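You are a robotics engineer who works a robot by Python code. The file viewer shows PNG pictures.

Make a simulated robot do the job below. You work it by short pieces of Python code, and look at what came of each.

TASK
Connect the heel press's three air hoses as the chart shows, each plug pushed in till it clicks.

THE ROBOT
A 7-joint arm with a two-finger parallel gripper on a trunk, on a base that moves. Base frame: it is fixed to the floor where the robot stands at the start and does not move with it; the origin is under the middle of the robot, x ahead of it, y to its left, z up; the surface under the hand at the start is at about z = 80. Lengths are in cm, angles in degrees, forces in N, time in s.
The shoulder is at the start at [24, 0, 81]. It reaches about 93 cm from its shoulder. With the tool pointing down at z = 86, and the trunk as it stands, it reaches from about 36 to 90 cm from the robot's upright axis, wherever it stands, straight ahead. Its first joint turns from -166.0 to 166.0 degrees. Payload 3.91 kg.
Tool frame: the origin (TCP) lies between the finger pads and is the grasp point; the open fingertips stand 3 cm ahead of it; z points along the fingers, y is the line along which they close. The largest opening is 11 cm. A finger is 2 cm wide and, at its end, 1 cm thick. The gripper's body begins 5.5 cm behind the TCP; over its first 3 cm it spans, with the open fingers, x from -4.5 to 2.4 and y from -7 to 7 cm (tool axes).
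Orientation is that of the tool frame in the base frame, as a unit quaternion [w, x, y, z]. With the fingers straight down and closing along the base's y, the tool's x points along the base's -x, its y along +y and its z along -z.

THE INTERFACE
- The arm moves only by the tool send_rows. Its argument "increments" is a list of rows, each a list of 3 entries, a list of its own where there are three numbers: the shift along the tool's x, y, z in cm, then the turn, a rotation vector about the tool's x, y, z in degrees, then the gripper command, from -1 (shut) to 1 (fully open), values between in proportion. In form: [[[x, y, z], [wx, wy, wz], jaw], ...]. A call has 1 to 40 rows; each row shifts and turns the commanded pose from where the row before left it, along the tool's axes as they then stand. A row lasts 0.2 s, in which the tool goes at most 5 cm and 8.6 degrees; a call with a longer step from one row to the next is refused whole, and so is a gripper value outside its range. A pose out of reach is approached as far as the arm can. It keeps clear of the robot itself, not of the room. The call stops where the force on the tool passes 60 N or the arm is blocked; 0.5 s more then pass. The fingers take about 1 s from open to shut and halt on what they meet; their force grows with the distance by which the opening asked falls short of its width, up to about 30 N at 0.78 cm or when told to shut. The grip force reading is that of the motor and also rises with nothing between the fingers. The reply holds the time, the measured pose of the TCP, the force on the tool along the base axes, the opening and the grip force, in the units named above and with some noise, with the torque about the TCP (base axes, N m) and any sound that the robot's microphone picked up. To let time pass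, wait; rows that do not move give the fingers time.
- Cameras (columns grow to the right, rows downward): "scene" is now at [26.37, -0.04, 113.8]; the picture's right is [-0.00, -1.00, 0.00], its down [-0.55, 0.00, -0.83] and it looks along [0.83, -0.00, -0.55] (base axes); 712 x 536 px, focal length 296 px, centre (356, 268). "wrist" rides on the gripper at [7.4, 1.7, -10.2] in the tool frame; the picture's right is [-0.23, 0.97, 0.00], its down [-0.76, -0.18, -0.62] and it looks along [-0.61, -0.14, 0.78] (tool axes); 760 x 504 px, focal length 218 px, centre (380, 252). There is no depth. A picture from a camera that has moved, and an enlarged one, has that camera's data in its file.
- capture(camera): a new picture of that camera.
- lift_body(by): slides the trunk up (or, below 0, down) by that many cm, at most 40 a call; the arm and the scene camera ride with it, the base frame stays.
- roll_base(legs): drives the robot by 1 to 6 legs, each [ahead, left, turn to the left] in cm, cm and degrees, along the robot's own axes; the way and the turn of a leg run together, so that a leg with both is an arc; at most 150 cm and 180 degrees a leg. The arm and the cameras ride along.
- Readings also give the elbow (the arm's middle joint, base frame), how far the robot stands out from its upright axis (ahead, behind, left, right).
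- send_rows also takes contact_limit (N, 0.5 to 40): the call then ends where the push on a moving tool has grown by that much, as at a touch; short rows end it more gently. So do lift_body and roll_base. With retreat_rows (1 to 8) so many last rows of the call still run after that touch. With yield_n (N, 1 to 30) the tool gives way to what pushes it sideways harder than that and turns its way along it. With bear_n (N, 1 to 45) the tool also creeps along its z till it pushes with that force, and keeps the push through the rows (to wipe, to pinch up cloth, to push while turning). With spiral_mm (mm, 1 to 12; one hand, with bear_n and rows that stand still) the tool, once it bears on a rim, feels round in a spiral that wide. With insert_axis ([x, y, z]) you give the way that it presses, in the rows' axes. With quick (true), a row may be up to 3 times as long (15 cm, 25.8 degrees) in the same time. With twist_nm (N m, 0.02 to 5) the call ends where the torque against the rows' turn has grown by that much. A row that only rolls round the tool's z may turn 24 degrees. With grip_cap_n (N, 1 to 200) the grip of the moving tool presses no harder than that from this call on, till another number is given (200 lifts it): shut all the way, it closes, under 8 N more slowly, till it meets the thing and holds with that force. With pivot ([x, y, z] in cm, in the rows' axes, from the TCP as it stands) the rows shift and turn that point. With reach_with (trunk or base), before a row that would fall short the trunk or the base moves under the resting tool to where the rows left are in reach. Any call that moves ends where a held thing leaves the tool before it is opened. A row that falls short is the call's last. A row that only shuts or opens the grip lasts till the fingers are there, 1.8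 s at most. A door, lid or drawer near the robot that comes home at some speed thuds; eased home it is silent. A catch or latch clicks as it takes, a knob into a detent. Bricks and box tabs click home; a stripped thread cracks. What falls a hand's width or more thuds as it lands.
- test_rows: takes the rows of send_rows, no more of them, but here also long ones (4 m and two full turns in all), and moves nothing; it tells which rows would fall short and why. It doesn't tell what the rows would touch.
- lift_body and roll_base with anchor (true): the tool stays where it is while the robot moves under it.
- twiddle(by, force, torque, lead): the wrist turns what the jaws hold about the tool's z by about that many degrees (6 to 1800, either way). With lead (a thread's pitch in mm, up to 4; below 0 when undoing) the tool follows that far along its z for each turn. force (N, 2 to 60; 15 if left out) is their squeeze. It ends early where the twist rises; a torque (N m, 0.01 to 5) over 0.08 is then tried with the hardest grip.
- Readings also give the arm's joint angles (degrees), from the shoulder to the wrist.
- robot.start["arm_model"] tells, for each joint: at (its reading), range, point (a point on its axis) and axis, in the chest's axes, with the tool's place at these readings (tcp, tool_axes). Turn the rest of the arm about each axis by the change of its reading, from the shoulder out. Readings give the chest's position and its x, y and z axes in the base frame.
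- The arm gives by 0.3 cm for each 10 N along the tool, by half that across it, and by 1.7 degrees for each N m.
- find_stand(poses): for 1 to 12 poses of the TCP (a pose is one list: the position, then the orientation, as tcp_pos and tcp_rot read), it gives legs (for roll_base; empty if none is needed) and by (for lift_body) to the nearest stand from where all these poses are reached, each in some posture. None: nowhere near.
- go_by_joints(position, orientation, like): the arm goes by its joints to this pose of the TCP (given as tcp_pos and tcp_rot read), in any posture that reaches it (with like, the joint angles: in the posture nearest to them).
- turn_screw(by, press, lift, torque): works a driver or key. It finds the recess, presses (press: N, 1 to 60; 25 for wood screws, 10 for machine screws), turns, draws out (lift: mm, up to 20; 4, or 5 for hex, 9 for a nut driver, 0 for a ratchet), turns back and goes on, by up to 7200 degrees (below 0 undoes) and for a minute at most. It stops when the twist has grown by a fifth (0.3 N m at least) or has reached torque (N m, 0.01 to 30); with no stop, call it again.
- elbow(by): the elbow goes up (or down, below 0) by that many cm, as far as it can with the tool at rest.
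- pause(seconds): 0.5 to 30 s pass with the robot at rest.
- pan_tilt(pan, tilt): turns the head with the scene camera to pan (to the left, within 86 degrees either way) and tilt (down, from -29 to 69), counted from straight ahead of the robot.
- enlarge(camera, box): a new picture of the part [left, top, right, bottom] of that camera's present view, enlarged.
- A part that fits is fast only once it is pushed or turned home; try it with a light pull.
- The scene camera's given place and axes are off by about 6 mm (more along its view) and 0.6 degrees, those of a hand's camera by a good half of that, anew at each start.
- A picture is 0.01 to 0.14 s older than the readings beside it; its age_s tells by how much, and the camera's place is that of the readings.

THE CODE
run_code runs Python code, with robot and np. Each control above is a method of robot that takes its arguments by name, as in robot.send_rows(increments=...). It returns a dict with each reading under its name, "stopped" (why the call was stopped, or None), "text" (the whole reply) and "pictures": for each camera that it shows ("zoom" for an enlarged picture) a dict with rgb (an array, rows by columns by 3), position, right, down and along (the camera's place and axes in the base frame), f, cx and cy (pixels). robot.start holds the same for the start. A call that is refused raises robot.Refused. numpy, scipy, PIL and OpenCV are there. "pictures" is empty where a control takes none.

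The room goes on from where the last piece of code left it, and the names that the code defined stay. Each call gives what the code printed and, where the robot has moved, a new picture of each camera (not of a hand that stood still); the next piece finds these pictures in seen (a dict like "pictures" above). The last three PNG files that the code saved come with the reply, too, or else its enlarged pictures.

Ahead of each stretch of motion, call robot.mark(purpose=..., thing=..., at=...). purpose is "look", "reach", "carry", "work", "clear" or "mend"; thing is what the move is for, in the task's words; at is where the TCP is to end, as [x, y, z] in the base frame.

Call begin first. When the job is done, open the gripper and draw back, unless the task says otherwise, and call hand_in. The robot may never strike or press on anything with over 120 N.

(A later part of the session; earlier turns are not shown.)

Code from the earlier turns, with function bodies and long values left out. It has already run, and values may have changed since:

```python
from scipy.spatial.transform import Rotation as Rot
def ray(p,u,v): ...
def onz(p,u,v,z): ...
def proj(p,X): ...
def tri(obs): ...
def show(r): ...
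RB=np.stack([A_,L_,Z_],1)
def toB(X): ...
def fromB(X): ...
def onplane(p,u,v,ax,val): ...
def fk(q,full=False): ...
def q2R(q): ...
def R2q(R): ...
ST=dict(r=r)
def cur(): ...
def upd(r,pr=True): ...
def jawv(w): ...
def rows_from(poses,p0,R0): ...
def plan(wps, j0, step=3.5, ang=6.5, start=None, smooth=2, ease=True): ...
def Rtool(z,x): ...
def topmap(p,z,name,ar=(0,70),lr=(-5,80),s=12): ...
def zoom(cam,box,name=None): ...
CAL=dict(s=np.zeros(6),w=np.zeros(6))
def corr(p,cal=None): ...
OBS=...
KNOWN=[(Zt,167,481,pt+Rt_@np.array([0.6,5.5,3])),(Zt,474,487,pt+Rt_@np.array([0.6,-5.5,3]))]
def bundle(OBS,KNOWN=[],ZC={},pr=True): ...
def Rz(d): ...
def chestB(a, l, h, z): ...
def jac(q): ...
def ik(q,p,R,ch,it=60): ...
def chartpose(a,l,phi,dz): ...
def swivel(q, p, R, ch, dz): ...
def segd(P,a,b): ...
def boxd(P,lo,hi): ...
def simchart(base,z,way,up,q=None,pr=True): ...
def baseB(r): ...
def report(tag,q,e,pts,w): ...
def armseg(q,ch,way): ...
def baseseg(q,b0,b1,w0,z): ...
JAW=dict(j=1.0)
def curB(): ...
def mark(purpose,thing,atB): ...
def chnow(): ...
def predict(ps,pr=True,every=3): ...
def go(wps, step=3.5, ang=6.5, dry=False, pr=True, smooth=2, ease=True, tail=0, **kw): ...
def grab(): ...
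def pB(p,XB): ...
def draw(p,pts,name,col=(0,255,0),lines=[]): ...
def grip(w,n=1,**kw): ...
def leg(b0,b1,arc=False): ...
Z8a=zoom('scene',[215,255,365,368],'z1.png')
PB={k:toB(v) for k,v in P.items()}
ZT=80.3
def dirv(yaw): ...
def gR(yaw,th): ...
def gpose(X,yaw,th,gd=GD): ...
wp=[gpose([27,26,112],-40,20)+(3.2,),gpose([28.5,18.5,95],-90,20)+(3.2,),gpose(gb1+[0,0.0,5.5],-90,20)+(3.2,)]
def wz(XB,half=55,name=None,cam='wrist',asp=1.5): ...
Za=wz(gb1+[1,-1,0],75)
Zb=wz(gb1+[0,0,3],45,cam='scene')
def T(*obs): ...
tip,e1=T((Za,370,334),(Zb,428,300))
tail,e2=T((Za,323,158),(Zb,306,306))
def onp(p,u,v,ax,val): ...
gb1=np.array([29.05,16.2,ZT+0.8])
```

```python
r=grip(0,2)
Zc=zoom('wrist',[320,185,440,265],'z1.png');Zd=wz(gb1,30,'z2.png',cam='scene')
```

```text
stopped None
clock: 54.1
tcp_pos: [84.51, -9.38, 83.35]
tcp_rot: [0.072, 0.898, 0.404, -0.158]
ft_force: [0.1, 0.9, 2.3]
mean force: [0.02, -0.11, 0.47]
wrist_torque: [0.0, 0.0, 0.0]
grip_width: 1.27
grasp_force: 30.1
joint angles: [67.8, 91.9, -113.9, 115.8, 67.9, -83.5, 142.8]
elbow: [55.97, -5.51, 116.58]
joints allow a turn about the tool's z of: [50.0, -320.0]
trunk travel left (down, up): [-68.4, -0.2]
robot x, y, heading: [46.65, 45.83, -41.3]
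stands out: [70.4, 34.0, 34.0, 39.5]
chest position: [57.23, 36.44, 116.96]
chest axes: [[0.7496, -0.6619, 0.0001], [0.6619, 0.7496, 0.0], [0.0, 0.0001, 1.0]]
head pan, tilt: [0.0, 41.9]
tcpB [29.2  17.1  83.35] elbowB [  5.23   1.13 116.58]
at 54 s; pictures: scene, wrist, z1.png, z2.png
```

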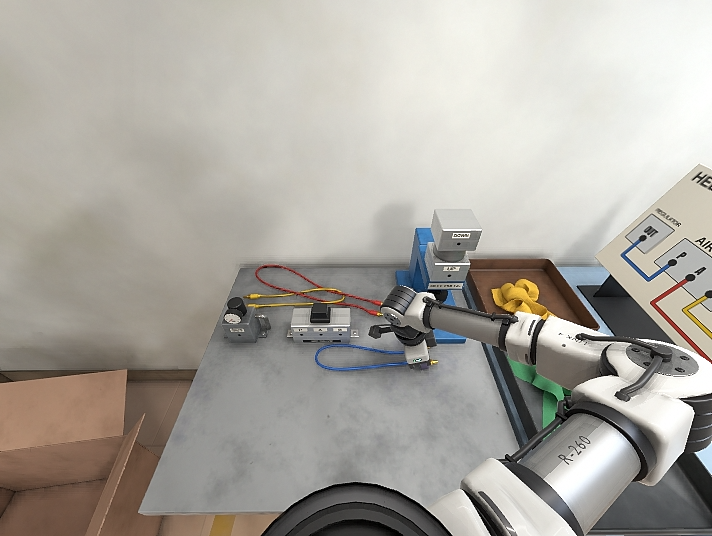

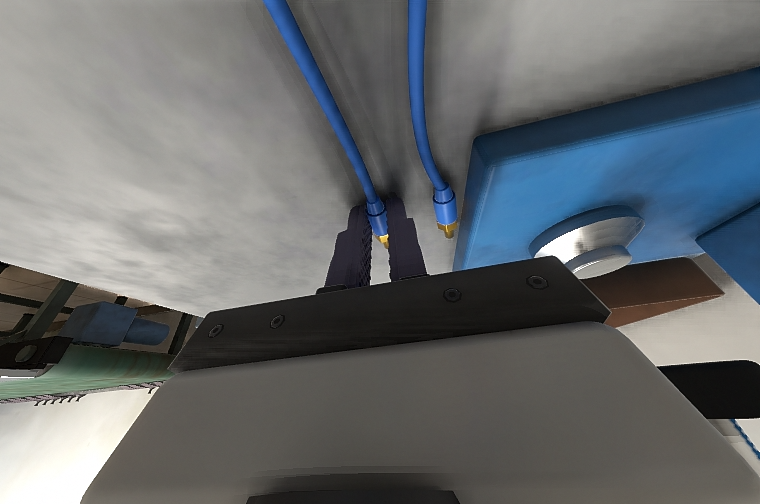

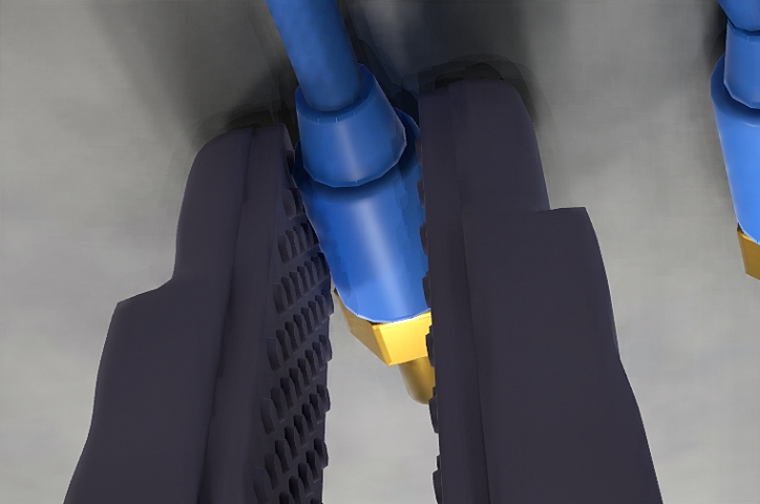

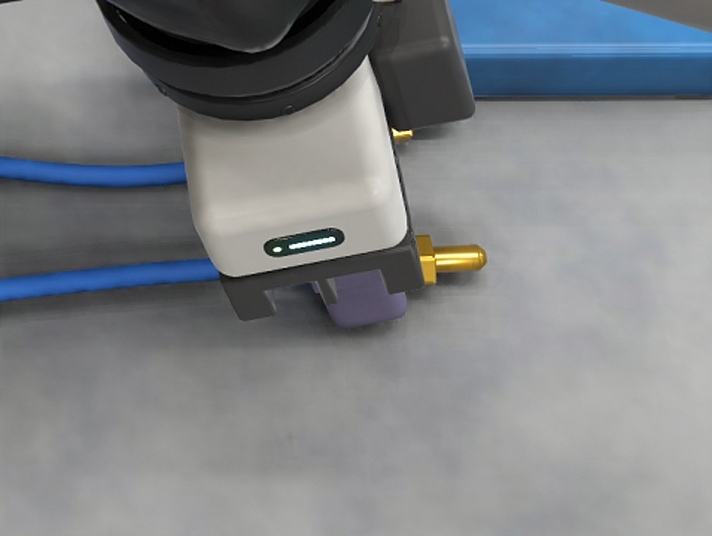

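```python
c=robot.capture(camera='wrist');print(c.keys());print(c['text'])
def avgpose(n=6):
    # tool pose from the wrist camera's reported pose, averaged
    ps=[robot.capture(camera='wrist')['pictures']['wrist'] for _ in range(n)]
    return np.array([toB(p['position']) for p in ps]),np.array([p['along'] for p in ps])
a,b=avgpose(4);print(a,b)
def fkB(r=None):
    r=r or ST['r'];p,R=fk(np.array(r['joint angles']));c=toB(r['chest position']);Rc=RB.T@np.array(r['chest axes']).T
    return c+Rc@p,Rc@R
print(fkB()[0],curB()[0])
wp=[gpose([27.5,18,89],-88,20),gpose([21,40,102],-50,19),gpose([15,66,101],-5,17)]
ps=go(wp,dry=True)
```

```text
dict_keys(['stopped', 'text', 'taken', 'pictures'])
taken
[[30.83 27.39 90.3 ]
 [30.83 27.39 90.3 ]
 [30.83 27.39 90.3 ]
 [30.83 27.39 90.3 ]] [[-0.66 -0.53 -0.53]
 [-0.66 -0.53 -0.53]
 [-0.66 -0.53 -0.53]
 [-0.66 -0.53 -0.53]]
[29.2  17.05 83.32] [29.2  17.1  83.35]
2 [28. 19. 90.] [  70.   97. -107.  123.   75.  -88.  144.] err 0.0 elb [  4.   1. 121.] wr [ 27.  26. 109.]
5 [25. 26. 96.] [ 66. 102. -99. 133.  81. -91. 142.] err 0.0 elb [  6.   2. 124.] wr [ 23.  33. 115.]
8 [ 22.  34. 101.] [ 58. 105. -90. 139.  88. -94. 142.] err 0.0 elb [ 10.   6. 126.] wr [ 19.  40. 120.]
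11 [ 20.  43. 104.] [ 45. 107. -83. 140.  95. -96. 142.] err 0.0 elb [ 15.  12. 128.] wr [ 15.  48. 124.]
14 [ 18.  53. 104.] [ 27. 108. -84. 137.  94. -95. 138.] err 0.0 elb [ 20.  21. 128.] wr [ 12.  56. 123.]
17 [ 15.  62. 104.] [ 12. 107. -87. 130.  92. -93. 130.] err 0.0 elb [ 23.  30. 128.] wr [  9.  63. 123.]
19 [ 14.  66. 103.] [  5. 106. -88. 126.  90. -92. 126.] err 0.0 elb [ 23.  34. 127.] wr [  8.  67. 123.]
20 every row is in reach
at 54 s; pictures: scene, wrist
```

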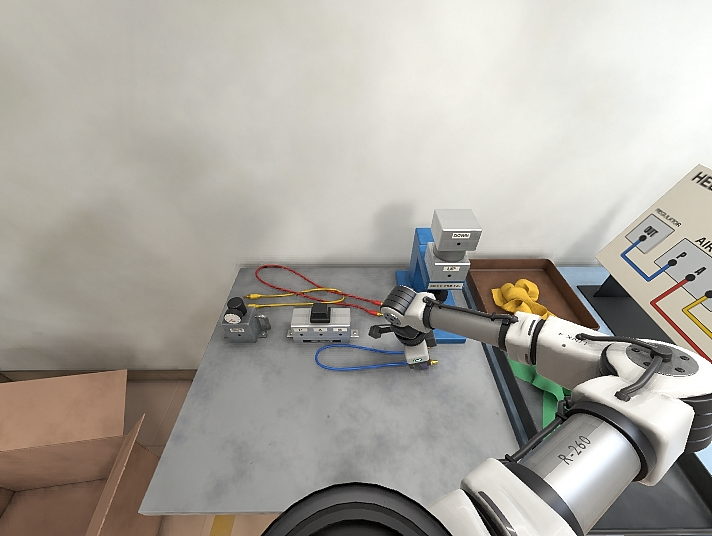

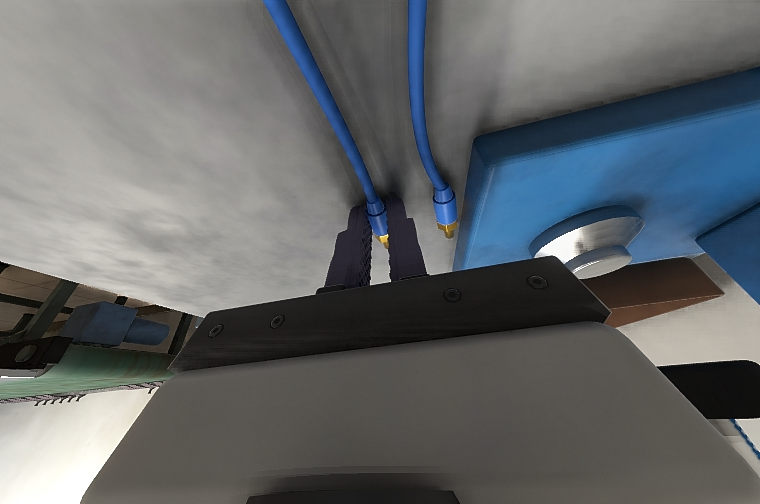

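```python
CAMLOG=[]
def logcam():
    w=robot.capture(camera='wrist')['pictures']['wrist'];p,R=cur();CAMLOG.append((R.T@(w['position']-p),R.T@np.stack([w['right'],w['down'],w['along']],1)))
logcam()
mark('carry','blue air hose, plug to regulator OUT',gpose(PB['OUT']+[-5,0,0],0,16)[0])
r=go(wp,step=3);logcam()
Ze=zoom('scene',[150,270,480,518],'z1.png')
```

```text
stopped None
clock: 59.7
tcp_pos: [105.67, 37.3, 103.11]
tcp_rot: [0.136, 0.389, 0.909, -0.063]
ft_force: [0.5, 0.2, 0.4]
wrist_torque: [-0.02, -0.03, -0.01]
grip_width: 1.26
grasp_force: 30.3
joint angles: [4.8, 106.7, -87.6, 125.2, 91.3, -92.7, 125.4]
elbow: [91.13, 7.23, 126.26]
joints allow a turn about the tool's z of: [40.0, -290.0]
trunk travel left (down, up): [-67.8, 0.4]
robot x, y, heading: [46.65, 45.83, -41.3]
stands out: [66.1, 34.0, 38.8, 34.0]
chest position: [57.2, 36.54, 115.87]
chest axes: [[0.7496, -0.6619, 0.0], [0.6619, 0.7496, 0.0], [0.0, 0.0, 1.0]]
head pan, tilt: [0.0, 41.9]
tcpB [ 14.2   66.11 103.11] elbowB [ 23.18  33.94 126.26]
at 61 s; pictures: scene, wrist, z1.png
```

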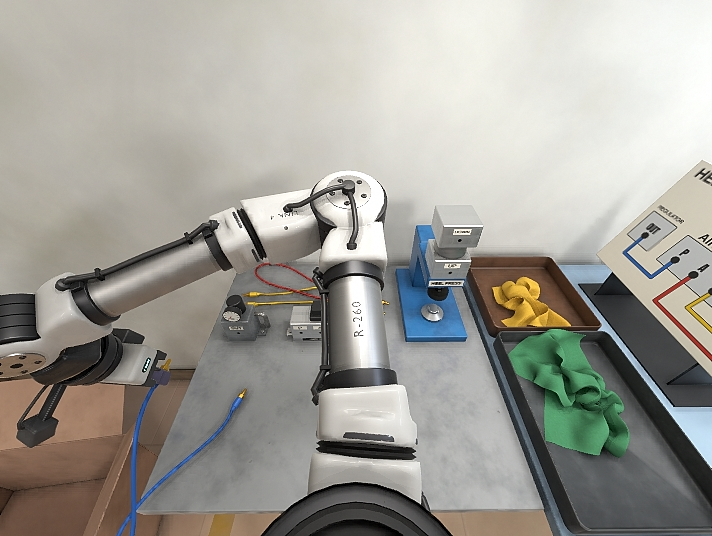

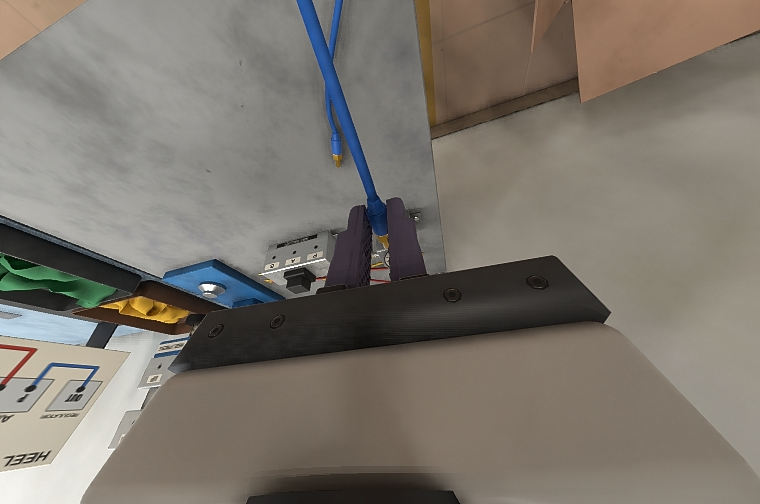

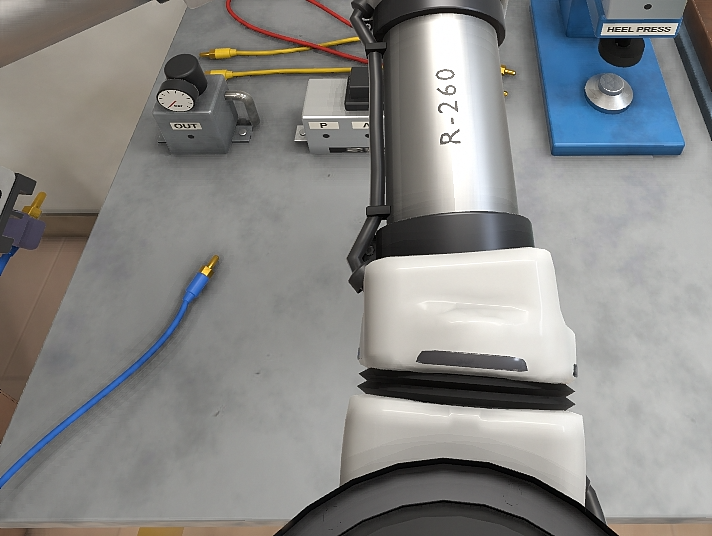

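```python
Zf=zoom('scene',[105,335,225,425],'z1.png');Zg=zoom('wrist',[320,185,440,265],'z2.png')
for a,b in CAMLOG: print(a,b.T.ravel())
```

```text
[  7.3    1.62 -10.05] [-0.23  0.97  0.   -0.76 -0.18 -0.63 -0.61 -0.14  0.78]
[  7.41   1.59 -10.23] [-0.23  0.97  0.   -0.76 -0.18 -0.62 -0.61 -0.14  0.78]
at 63 s; pictures: z1.png, z2.png
```

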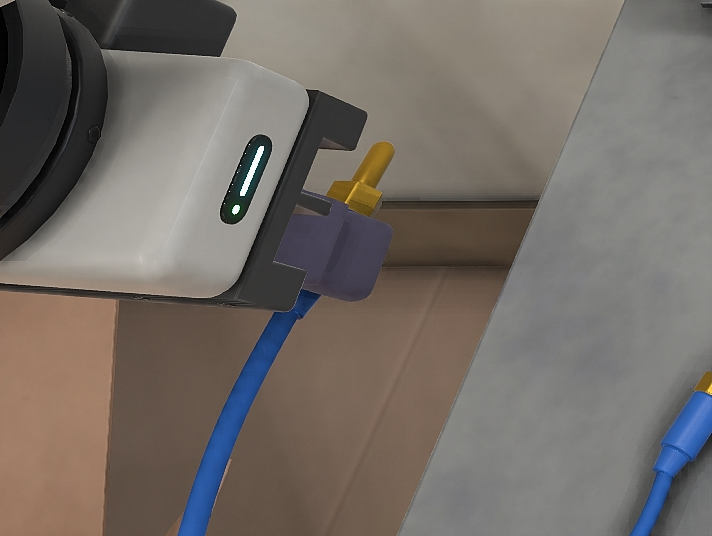

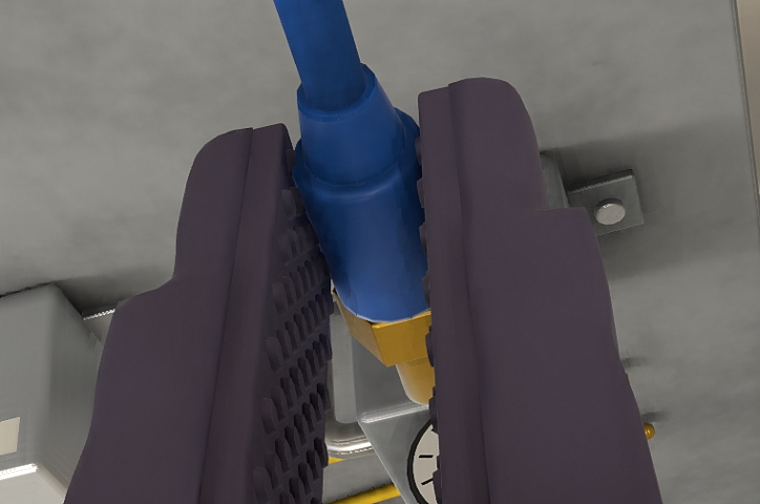

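```python
CAMOFF=np.array([7.38,1.66,-10.18])
def setcamR():
    global CAMR
    CAMR=Rot.from_matrix(np.array([b for a,b in CAMLOG])).mean().as_matrix()
setcamR()
def toolpose(w=None):
    w=w or robot.capture(camera='wrist')['pictures']['wrist']
    M=np.stack([w['right'],w['down'],w['along']],1);U,_,Vt=np.linalg.svd(M@CAMR.T);R=U@Vt
    return toB(np.array(w['position'])-R@CAMOFF),RB.T@R
def rayT(p,u,v,tp):
    o,d=ray(corr(p),u,v);return tp[1].T@(toB(o)-tp[0]),tp[1].T@RB.T@d
def y0(p,u,v,tp,y=0):
    o,d=rayT(p,u,v,tp);return o+d*(y-o[1])/d[1]
tp=toolpose();print(tp[0],curB()[0],fkB()[0])
a=y0(Zf,388,144,tp);b=y0(Zf,292,313,tp);print('scene',a,b,np.linalg.norm(a-b),np.degrees(np.arctan2((a-b)[2],-(a-b)[0])))
for s,w in[((388,144),(430,395)),((292,313),(335,85))]:
    X,e=T((Zf,*s),(Zg,*w));print(tp[1].T@(X-tp[0]),e)
```

```text
[ 14.13  66.03 103.12] [ 14.2   66.11 103.11] [ 14.21  66.16 102.9 ]
scene [-3.42  0.    4.02] [1.46 0.   2.76] 5.047247793625561 14.491407441691548
[-3.43 -0.1   3.79] [0.06, 0.06]
[ 1.44 -0.05  2.65] [0.04, 0.04]
at 63 s; pictures: none, as the robot has not moved
```

```python
YAW=-0.4
def ipose(port,back,tipT,th,yaw=None,roll=0):
    yaw=YAW if yaw is None else yaw
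    R=Rot.from_rotvec(dirv(yaw)*np.radians(roll)).as_matrix()@gR(yaw,th);return np.array(port)-dirv(yaw)*back-R@np.array(tipT),R
def curB():
    return toolpose()
tipT=np.array([-3.43,0,3.78]);th=14.3
wp=[ipose(PB['P']+[0,1.5,3.5],8,tipT,th),ipose(PB['P'],4,tipT,th),ipose(PB['P'],1.6,tipT,th)]
mark('carry','blue air hose, plug to valve P',wp[-1][0])
r=go(wp,step=2.5);logcam()
Zh=zoom('wrist',[240,150,480,310]);draw(Zh,[PB[k] for k in('P','A','B','vFL','vFR')],'z1.png',(255,0,0))
Zi=zoom('scene',[200,290,400,440],'z2.png')
```

```text
stopped None
clock: 66.4
tcp_pos: [104.49, 12.87, 86.98]
tcp_rot: [0.113, 0.356, 0.927, -0.044]
ft_force: [0.3, 0.3, -0.3]
wrist_torque: [0.0, -0.03, 0.03]
grip_width: 1.26
grasp_force: 30.4
joint angles: [39.1, 95.3, -108.7, 124.4, 68.9, -71.2, 90.8]
elbow: [73.76, -5.54, 118.59]
joints allow a turn about the tool's z of: [110.0, -270.0]
trunk travel left (down, up): [-67.8, 0.4]
robot x, y, heading: [46.65, 45.83, -41.3]
stands out: [68.1, 34.0, 34.0, 34.0]
chest position: [57.21, 36.47, 116.36]
chest axes: [[0.7496, -0.6619, 0.0], [0.6619, 0.7496, 0.0], [0.0001, 0.0, 1.0]]
head pan, tilt: [0.0, 41.9]
tcpB [29.47 47.   86.98] elbowB [ 18.59  12.87 118.59]
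at 66 s; pictures: scene, wrist, z1.png, z2.png
```

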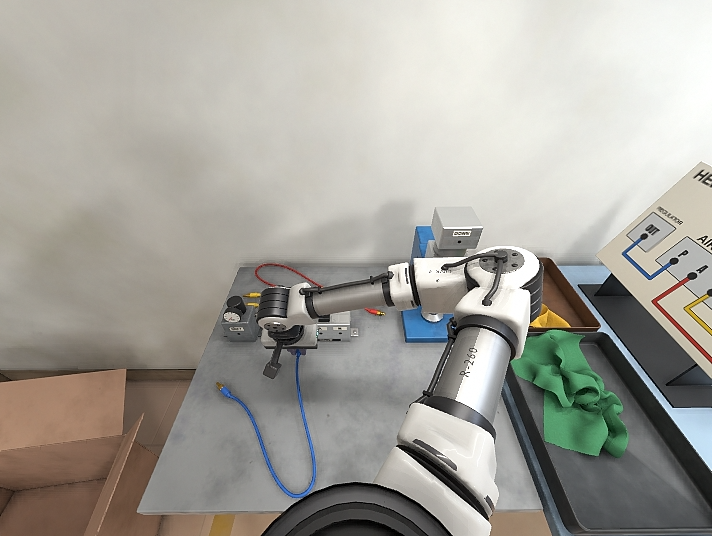

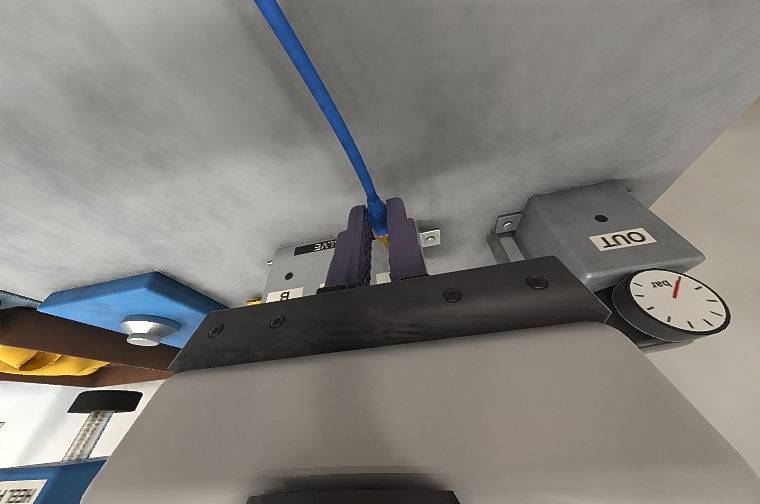

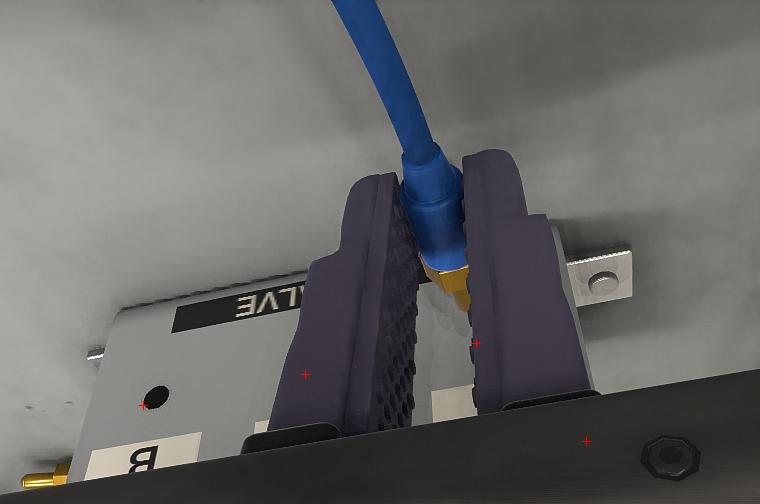

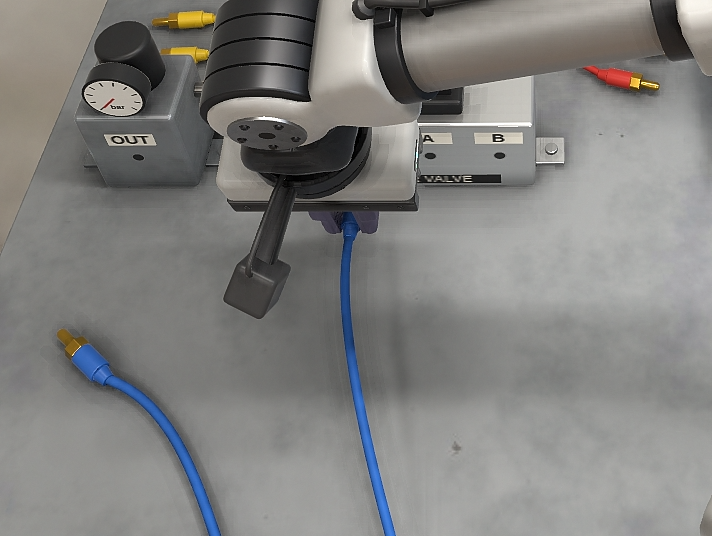

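```python
Zj=zoom('wrist',[480,165,720,325],'z1.png')
Zk=zoom('wrist',[255,215,375,295],'z2.png')
Zl=zoom('scene',[215,295,365,365],'z3.png')
```

```text
at 66 s; pictures: z1.png, z2.png, z3.png
```

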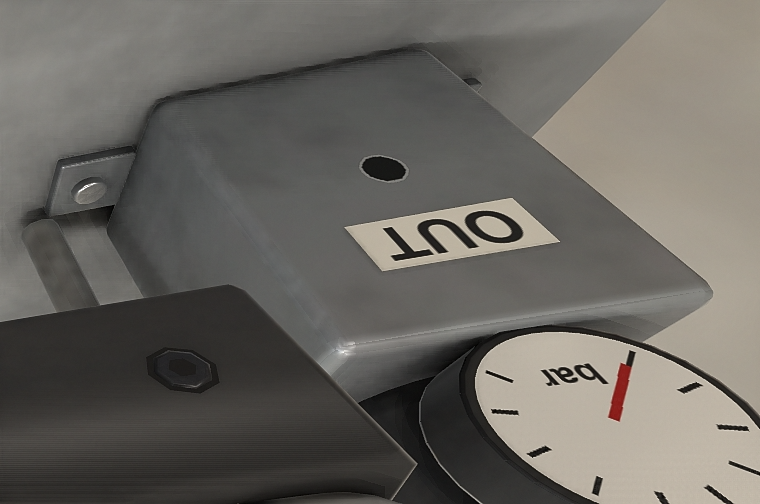

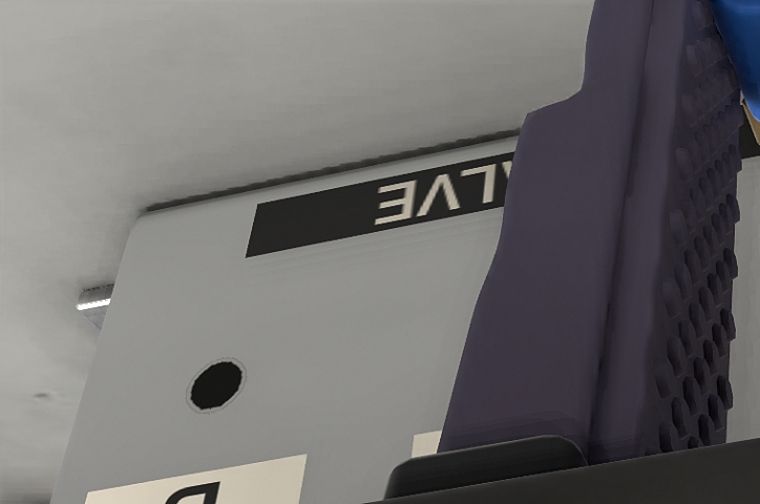

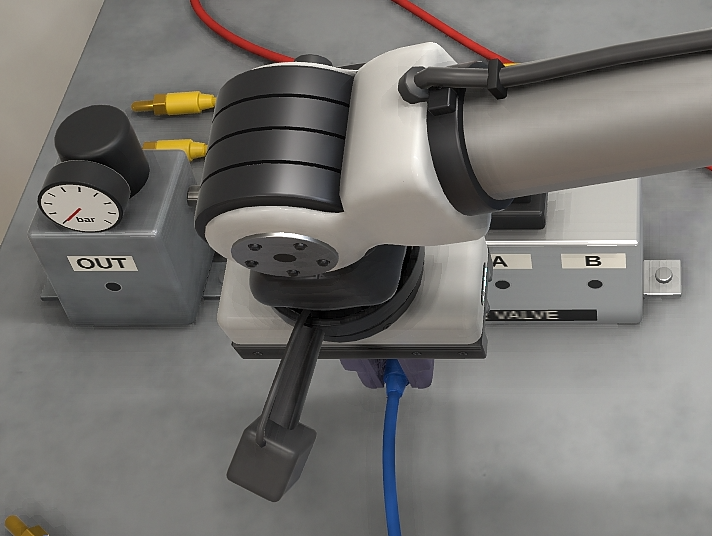

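```python
OBS['B']+=[(Zk,216,385),(Zl,595,284)];OBS['OUT']+=[(Zj,384,168),(Zl,113,287)];OBS['A']+=[(Zl,502,285)]
OBS['scr2']+=[(Zj,89,189)];OBS['btn']=[OBS['btn'][i] for i in(0,1,3)]
OBS['b1']+=[(Za,370,334),(Zb,428,300)];OBS['b1t']+=[(Za,323,158),(Zb,306,306)]
OBS['htip']=[(Zf,388,144),(Zg,430,395)];OBS['htail']=[(Zf,292,313),(Zg,335,85)]
OBS['sp1']+=[(Zh,30,407)] if False else []
OBS['scrL']=[(Zh,603,283),(Z8a,357,363)]
P=bundle(OBS,KNOWN,pr=False);PB={k:toB(v) for k,v in P.items()};print(CAL)
for n in ['B','A','P','OUT','UP','DOWN','scr','scr2','scrL','sp0','sp1','b1','b1t','htip','htail']:
    print(n,PB[n],[np.round(proj(corr(p),P[n])-[u,v],1).tolist() for p,u,v in OBS[n]])
print(tp[1].T@(PB['htip']-tp[0]),tp[1].T@(PB['htail']-tp[0]))
t2=toolpose();print('tip now',t2[0]+t2[1]@tipT,'axis',t2[1]@[-np.cos(np.radians(th)),0,np.sin(np.radians(th))])
for a,b in CAMLOG: print(a)
```

```text
{'s': array([-0.21,  0.41,  0.39,  0.  ,  0.28,  0.53]), 'w': array([-0.12,  0.28,  0.32, -0.06,  0.13,  0.22])}
B [35.37 37.   83.98] [[0.1, -0.8], [-1.5, 1.6], [0.5, -0.2], [-1.2, 0.8], [0.6, 0.8], [-0.8, -0.1], [-0.3, 0.8]]
A [35.35 41.97 84.07] [[-1.4, -0.3], [0.3, 2.6], [0.7, -0.1], [0.6, -0.1], [-0.6, -0.1], [0.4, -0.1]]
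P [35.38 46.9  84.12] [[-1.6, 0.0], [-0.5, 2.4], [0.6, -2.0], [1.1, -0.1], [0.8, -0.5]]
OUT [35.45 62.97 84.11] [[-0.4, -0.7], [2.2, 0.1], [-1.3, -0.5], [-0.4, 0.2], [-0.9, -0.6]]
UP [ 38.17  11.94 102.04] [[1.0, 0.1], [-0.5, 0.5], [0.8, -0.3], [0.9, 0.7], [0.9, 0.3]]
DOWN [ 38.16  11.96 111.02] [[0.3, -0.7], [-0.8, 0.8], [1.2, -0.9], [-0.1, 0.9]]
scr [38.25 33.15 80.77] [[0.0, -1.5], [-2.3, 2.2], [1.0, -0.1], [2.7, 0.3], [0.3, 0.0]]
scr2 [38.5  58.29 80.53] [[-0.5, 0.8], [-1.8, 3.6], [0.7, 1.2], [-0.4, 2.3], [1.1, -0.9], [-1.5, -0.4]]
scrL [38.74 50.75 80.33] [[0.4, 0.1], [1.6, 0.7]]
sp0 [32.54 46.75 80.09] [[-0.7, -0.9], [0.4, -0.6], [-0.3, 1.7], [0.7, -0.4]]
sp1 [39.78 27.7  80.3 ] [[1.5, -0.2], [1.2, -0.0], [0.2, -0.3], [-0.3, -0.1]]
b1 [28.96 12.72 81.18] [[-1.8, 0.6], [1.0, -0.3], [-1.2, -0.4], [-0.3, 1.1], [-0.1, 0.8], [-1.3, 0.6]]
b1t [28.96 17.73 80.83] [[-0.4, -1.1], [-1.0, 1.2], [-2.3, 1.2], [-1.4, -0.3], [-0.2, 0.3]]
htip [ 18.27  65.46 100.64] [[-0.0, -0.0], [-0.0, -0.0]]
htail [ 13.3   65.94 100.36] [[-0.0, -0.1], [-0.0, -0.0]]
[-3.26 -0.18  3.6 ] [ 1.59 -0.14  2.4 ]
tip now [33.8  46.98 84.25] axis [ 1.   -0.01 -0.01]
[  7.3    1.62 -10.05]
[  7.41   1.59 -10.23]
[  7.27   1.66 -10.27]
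at 66 s; pictures: none, as the robot has not moved
```

```python
CAMOFF=np.array([7.36,1.65,-10.2]);setcamR()
PORT={k:PB[k].copy() for k in('P','A','B','OUT','UP','DOWN')}
for k,l in(('P',46.97),('A',42.0),('B',37.0)): PORT[k]=np.array([35.37,l,84.04])
tipT=np.array([-3.3,0,3.66])
def tipnow():
    t=toolpose();return t[0]+t[1]@tipT
mark('work','blue air hose, plug into valve P',ipose(PORT['P'],-1.5,tipT,th)[0])
go([ipose(PORT['P'],0.7,tipT,th)],step=0.6,pr=False,ease=False);print(tipnow())
r=go([ipose(PORT['P'],-1.5,tipT,th)],step=0.2,ease=False,contact_limit=6);print(tipnow())
Zg=zoom('wrist',[320,185,440,265],'z2.png')
```

```text
[34.46 46.97 83.94]
stopped stopped in row 10: the force on the tool changed by as much as was asked; the commanded pose now lies on the row's line, as far along as the tool got
clock: 69.8
tcp_pos: [106.45, 11.17, 86.57]
tcp_rot: [0.119, 0.353, 0.927, -0.043]
ft_force: [4.4, 1.1, -0.6]
wrist_torque: [0.04, -0.07, 0.16]
grip_width: 1.26
grasp_force: 30.5
joint angles: [38.5, 94.3, -108.4, 120.4, 69.0, -70.4, 87.3]
elbow: [74.29, -5.2, 118.08]
joints allow a turn about the tool's z of: [120.0, -270.0]
trunk travel left (down, up): [-67.9, 0.4]
robot x, y, heading: [46.66, 45.82, -41.3]
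stands out: [70.5, 34.0, 34.0, 34.0]
chest position: [57.24, 36.46, 116.35]
chest axes: [[0.7495, -0.662, -0.0002], [0.662, 0.7495, -0.0002], [0.0003, 0.0, 1.0]]
head pan, tilt: [0.0, 41.9]
stopped in row 10: the force on the tool changed by as much as was asked; the commanded pose now lies on the row's line, as far along as the tool got
tcpB [32.06 47.03 86.57] elbowB [ 18.77  13.48 118.08]
[35.97 46.97 84.08]
at 70 s; pictures: scene, wrist, z2.png
```

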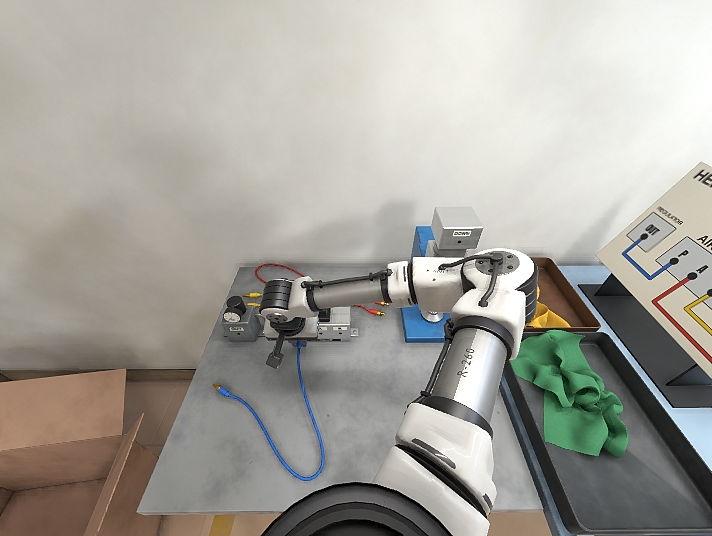

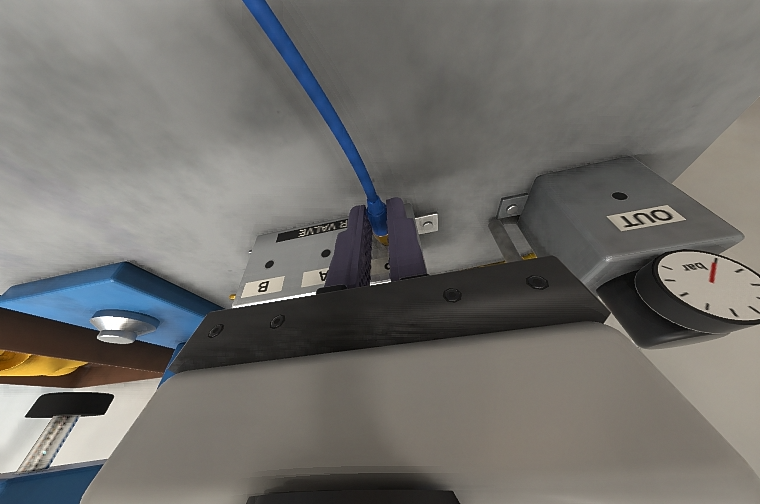

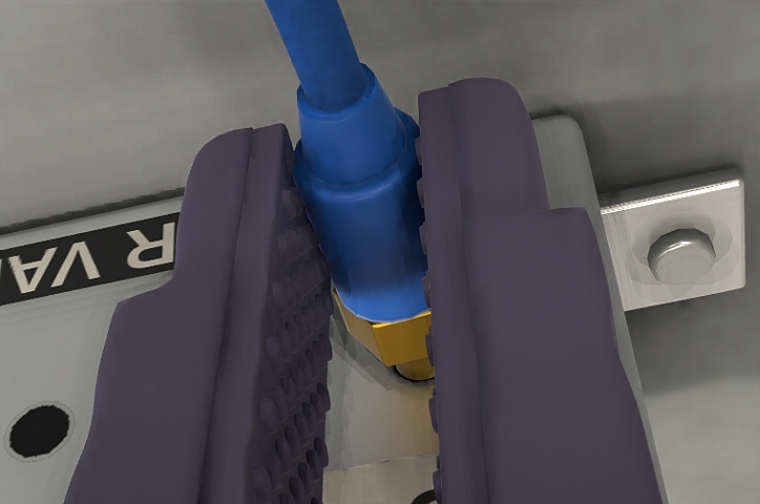

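```python
def FB(r=None):
    r=r or ST['r'];return RB.T@np.array(r.get('mean force',r['ft_force']))
def shift(dB,n,tail=0,pr=True,**kw):
    R=toolpose()[1];d=R.T@np.array(dB,float)/n
    rows=[[[float(x) for x in d],[0,0,0],JAW['j']]]*n+[[[0,0,0],[0,0,0],JAW['j']]]*tail
    r=robot.send_rows(increments=rows,**kw);ST['r']=r
    if pr: print('\n'.join(l for l in r['text'].split('\n') if not any(l.startswith(s) for s in('tcp_','joint','elbow','trunk','robot x','stands','chest','head'))));print('F',FB(r),'tip',tipnow())
    return r
r=shift(dirv(YAW)*1.3+[0,0.04,0],9,tail=2,contact_limit=26)
Zg=zoom('wrist',[320,185,440,265],'z2.png')
```

```text
clock: 72.2
ft_force: [-11.8, 13.3, 0.9]
mean force: [-11.16, 12.33, 0.97]
wrist_torque: [0.27, 0.23, 0.09]
grip_width: 1.26
grasp_force: 29.3
F [-16.53   1.87   0.97] tip [36.33 46.95 84.02]
at 72 s; pictures: scene, wrist, z2.png
```

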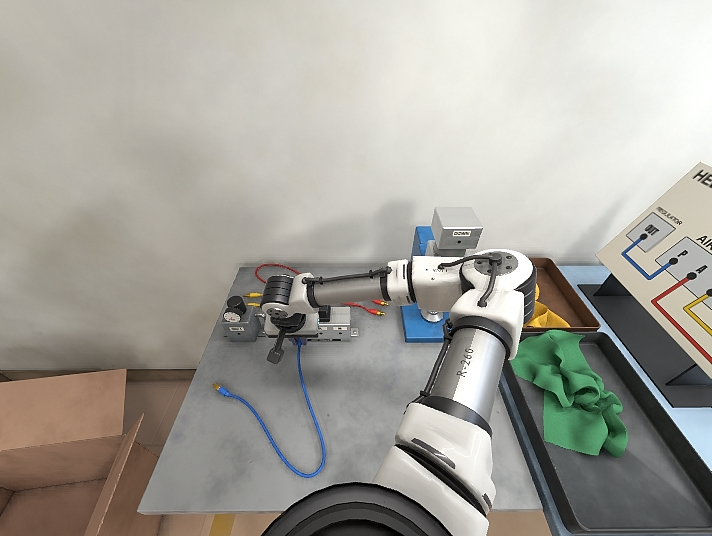

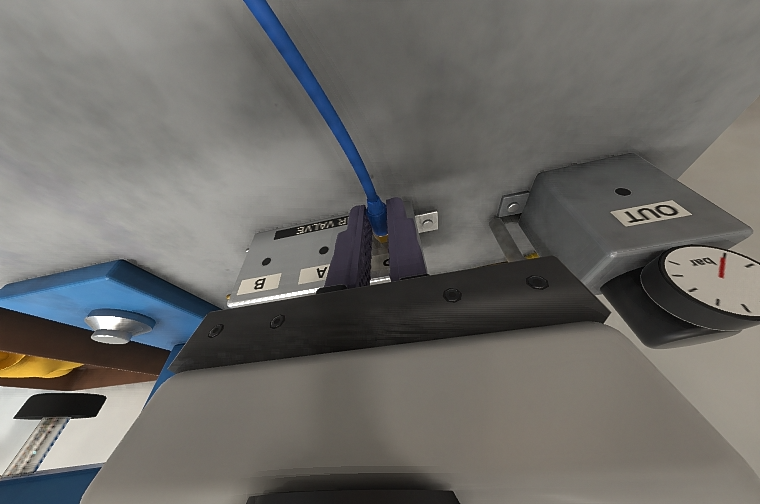

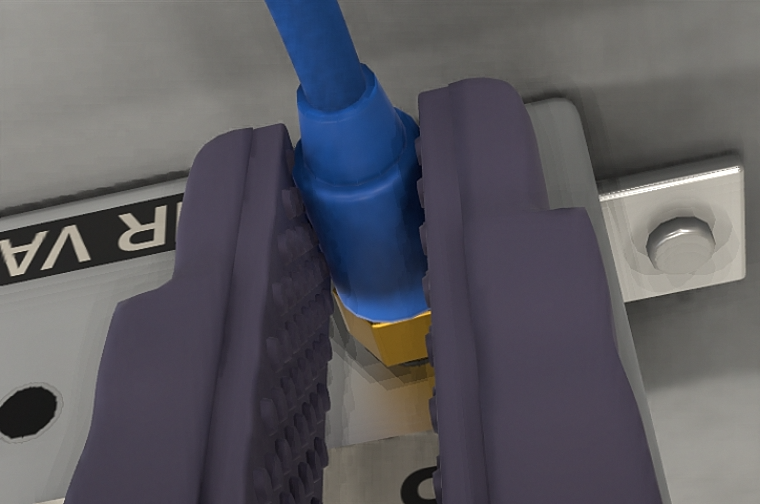

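```python
r=shift(dirv(YAW)*0.8+[0,0.02,0],6,tail=2,contact_limit=16)
Zg=zoom('wrist',[320,185,440,265],'z2.png')
```

```text
clock: 74.0
ft_force: [-18.4, 18.2, 1.0]
mean force: [-18.61, 17.47, 0.87]
wrist_torque: [0.34, 0.3, 0.05]
grip_width: 1.26
grasp_force: 30.0
heard: snap
F [-25.51   0.8    0.87] tip [36.77 46.97 84.01]
at 75 s; pictures: scene, wrist, z2.png
```

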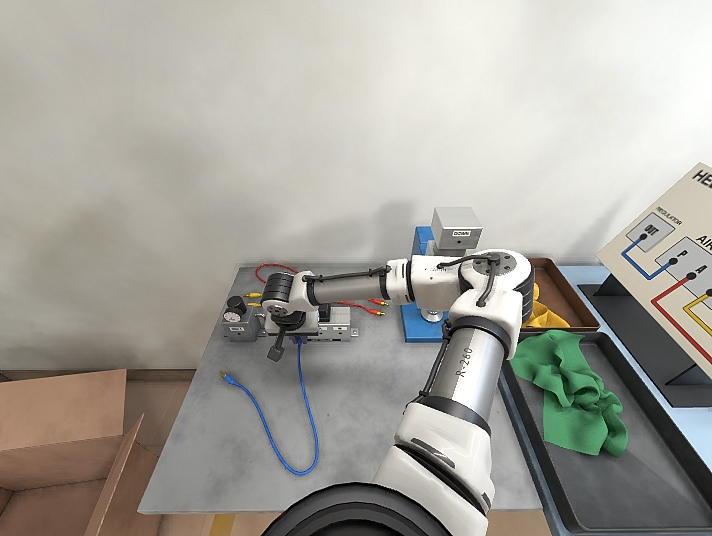

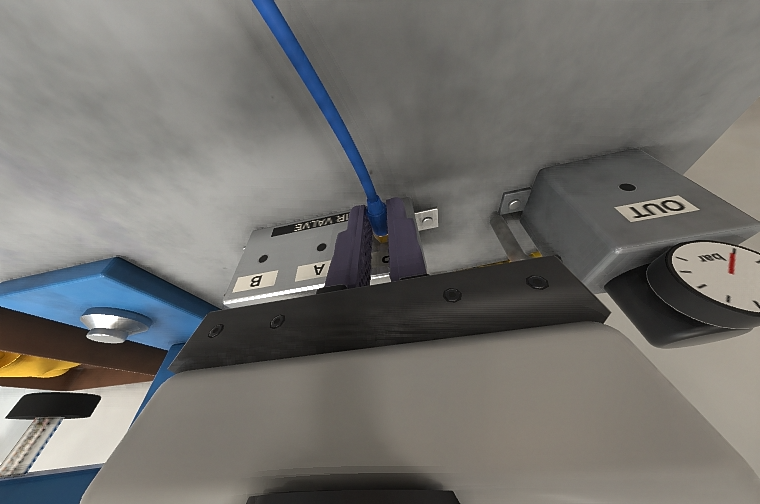

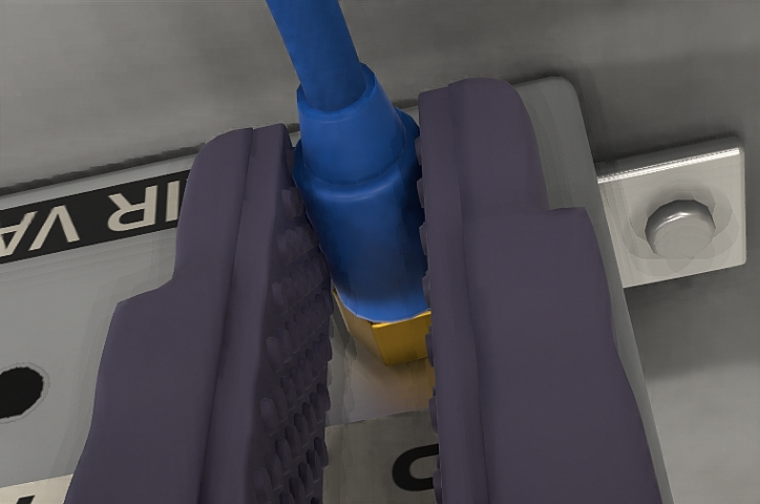

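```python
mark('work','blue air hose, light pull at valve P',toolpose()[0])
r=shift(-dirv(YAW)*0.75,3,tail=2)
f=FB()[0]
r=shift(-dirv(YAW)*0.6,5,tail=2,contact_limit=float(np.clip(8-f,2,20)))
```

```text
clock: 79.0
ft_force: [-8.2, 8.8, -0.5]
mean force: [-7.65, 8.39, 0.0]
wrist_torque: [0.19, 0.16, 0.03]
grip_width: 1.26
grasp_force: 29.8
F [-11.29   1.23   0.  ] tip [36.86 46.97 83.97]
clock: 80.6
ft_force: [5.1, 2.5, -3.2]
mean force: [4.8, 2.36, -3.19]
wrist_torque: [0.1, -0.07, 0.17]
grip_width: 1.26
grasp_force: 29.6
F [ 2.04  4.94 -3.19] tip [36.77 47.05 83.98]
at 81 s; pictures: scene, wrist
```

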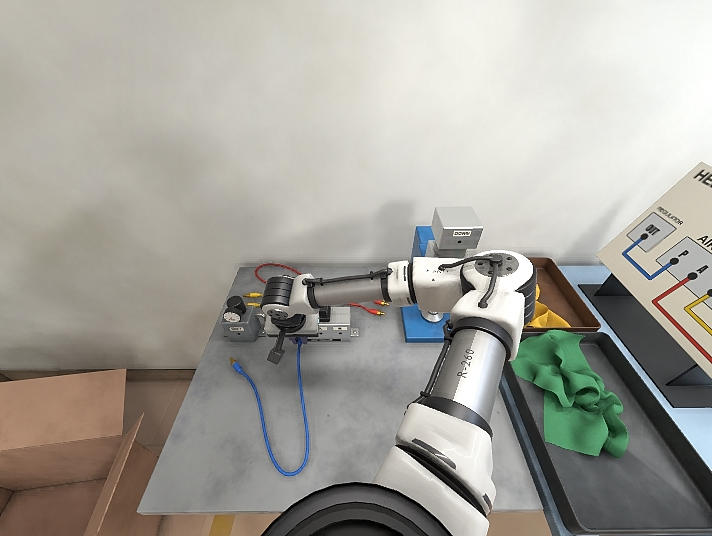

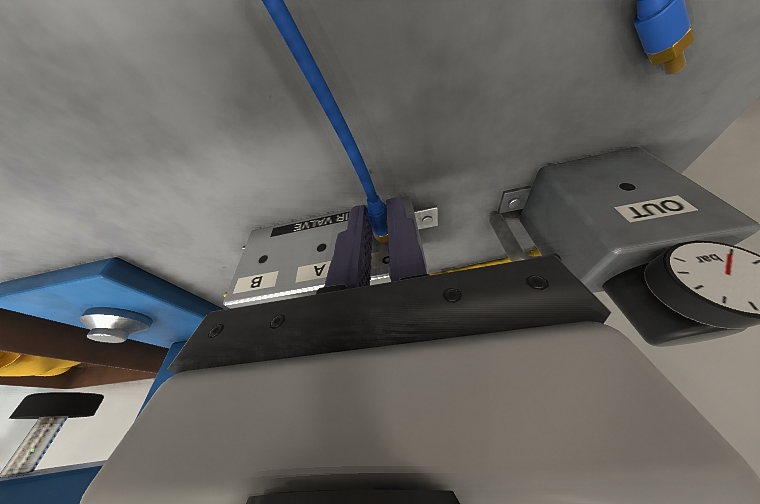

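```python
r=shift(-dirv(YAW)*0.3+[0,0.08,-0.05],2,tail=2,contact_limit=10)
if FB()[0]>5 and tipnow()[0]>36.5:
    mark('clear','blue air hose, plug in P',toolpose()[0]+[-3,0,8])
    r=shift(dirv(YAW)*0.35,1,pr=False)
    grip(3.0,1)
Zi=zoom('scene',[190,290,390,490],'z2.png')
```

```text
clock: 81.6
ft_force: [7.8, -2.1, -2.0]
mean force: [8.47, -2.36, -1.51]
wrist_torque: [-0.07, -0.18, 0.16]
grip_width: 1.26
grasp_force: 30.2
F [ 7.91  3.83 -1.51] tip [36.95 47.   83.93]
stopped None
clock: 83.0
tcp_pos: [106.82, 10.77, 86.63]
tcp_rot: [0.116, 0.354, 0.927, -0.042]
ft_force: [0.9, 0.3, -0.4]
mean force: [1.22, 0.41, -0.13]
wrist_torque: [-0.01, 0.02, -0.03]
grip_width: 2.95
grasp_force: 0.1
joint angles: [38.3, 94.4, -108.2, 118.9, 70.1, -70.0, 85.9]
elbow: [74.44, -5.03, 117.71]
joints allow a turn about the tool's z of: [120.0, -260.0]
trunk travel left (down, up): [-67.9, 0.4]
robot x, y, heading: [46.65, 45.83, -41.3]
stands out: [71.2, 34.0, 34.0, 34.0]
chest position: [57.42, 36.43, 116.32]
chest axes: [[0.7495, -0.662, 0.0], [0.662, 0.7495, 0.0], [0.0, 0.0, 1.0]]
head pan, tilt: [0.0, 41.9]
tcpB [32.61 46.97 86.63] elbowB [ 18.77  13.71 117.71]
at 83 s; pictures: scene, wrist, z2.png
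```

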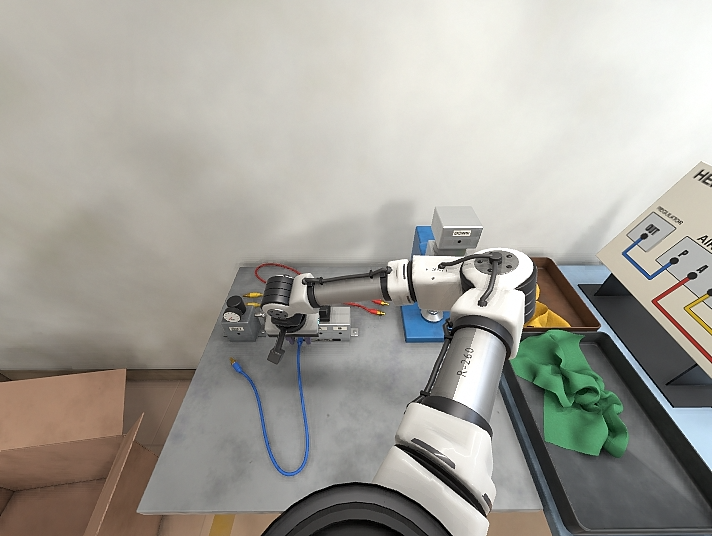

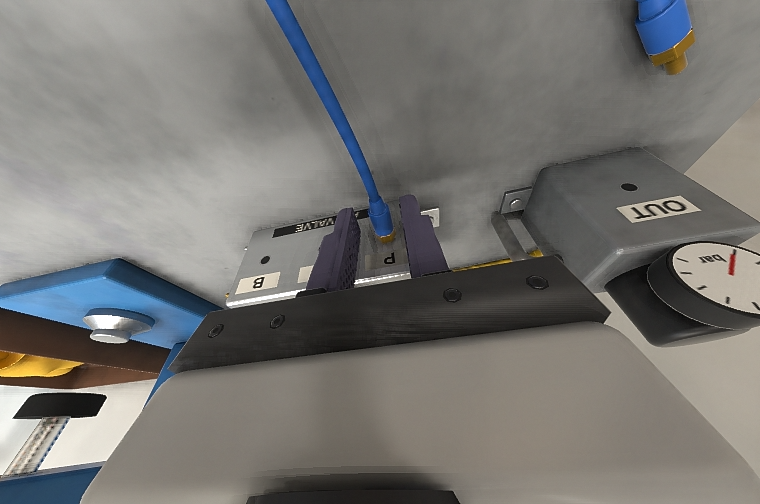

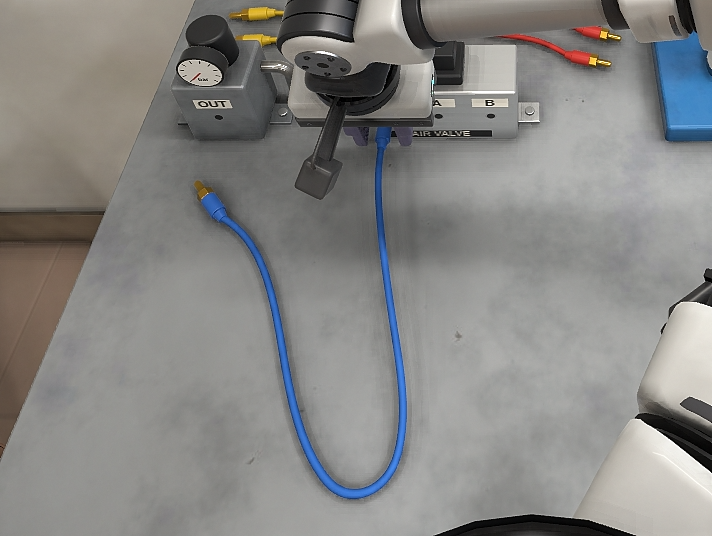

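```python
Za=zoom('scene',[205,335,295,403],'z1.png');Zb=zoom('wrist',[590,0,740,100],'z2.png')
```

```text
at 83 s; pictures: z1.png, z2.png
```

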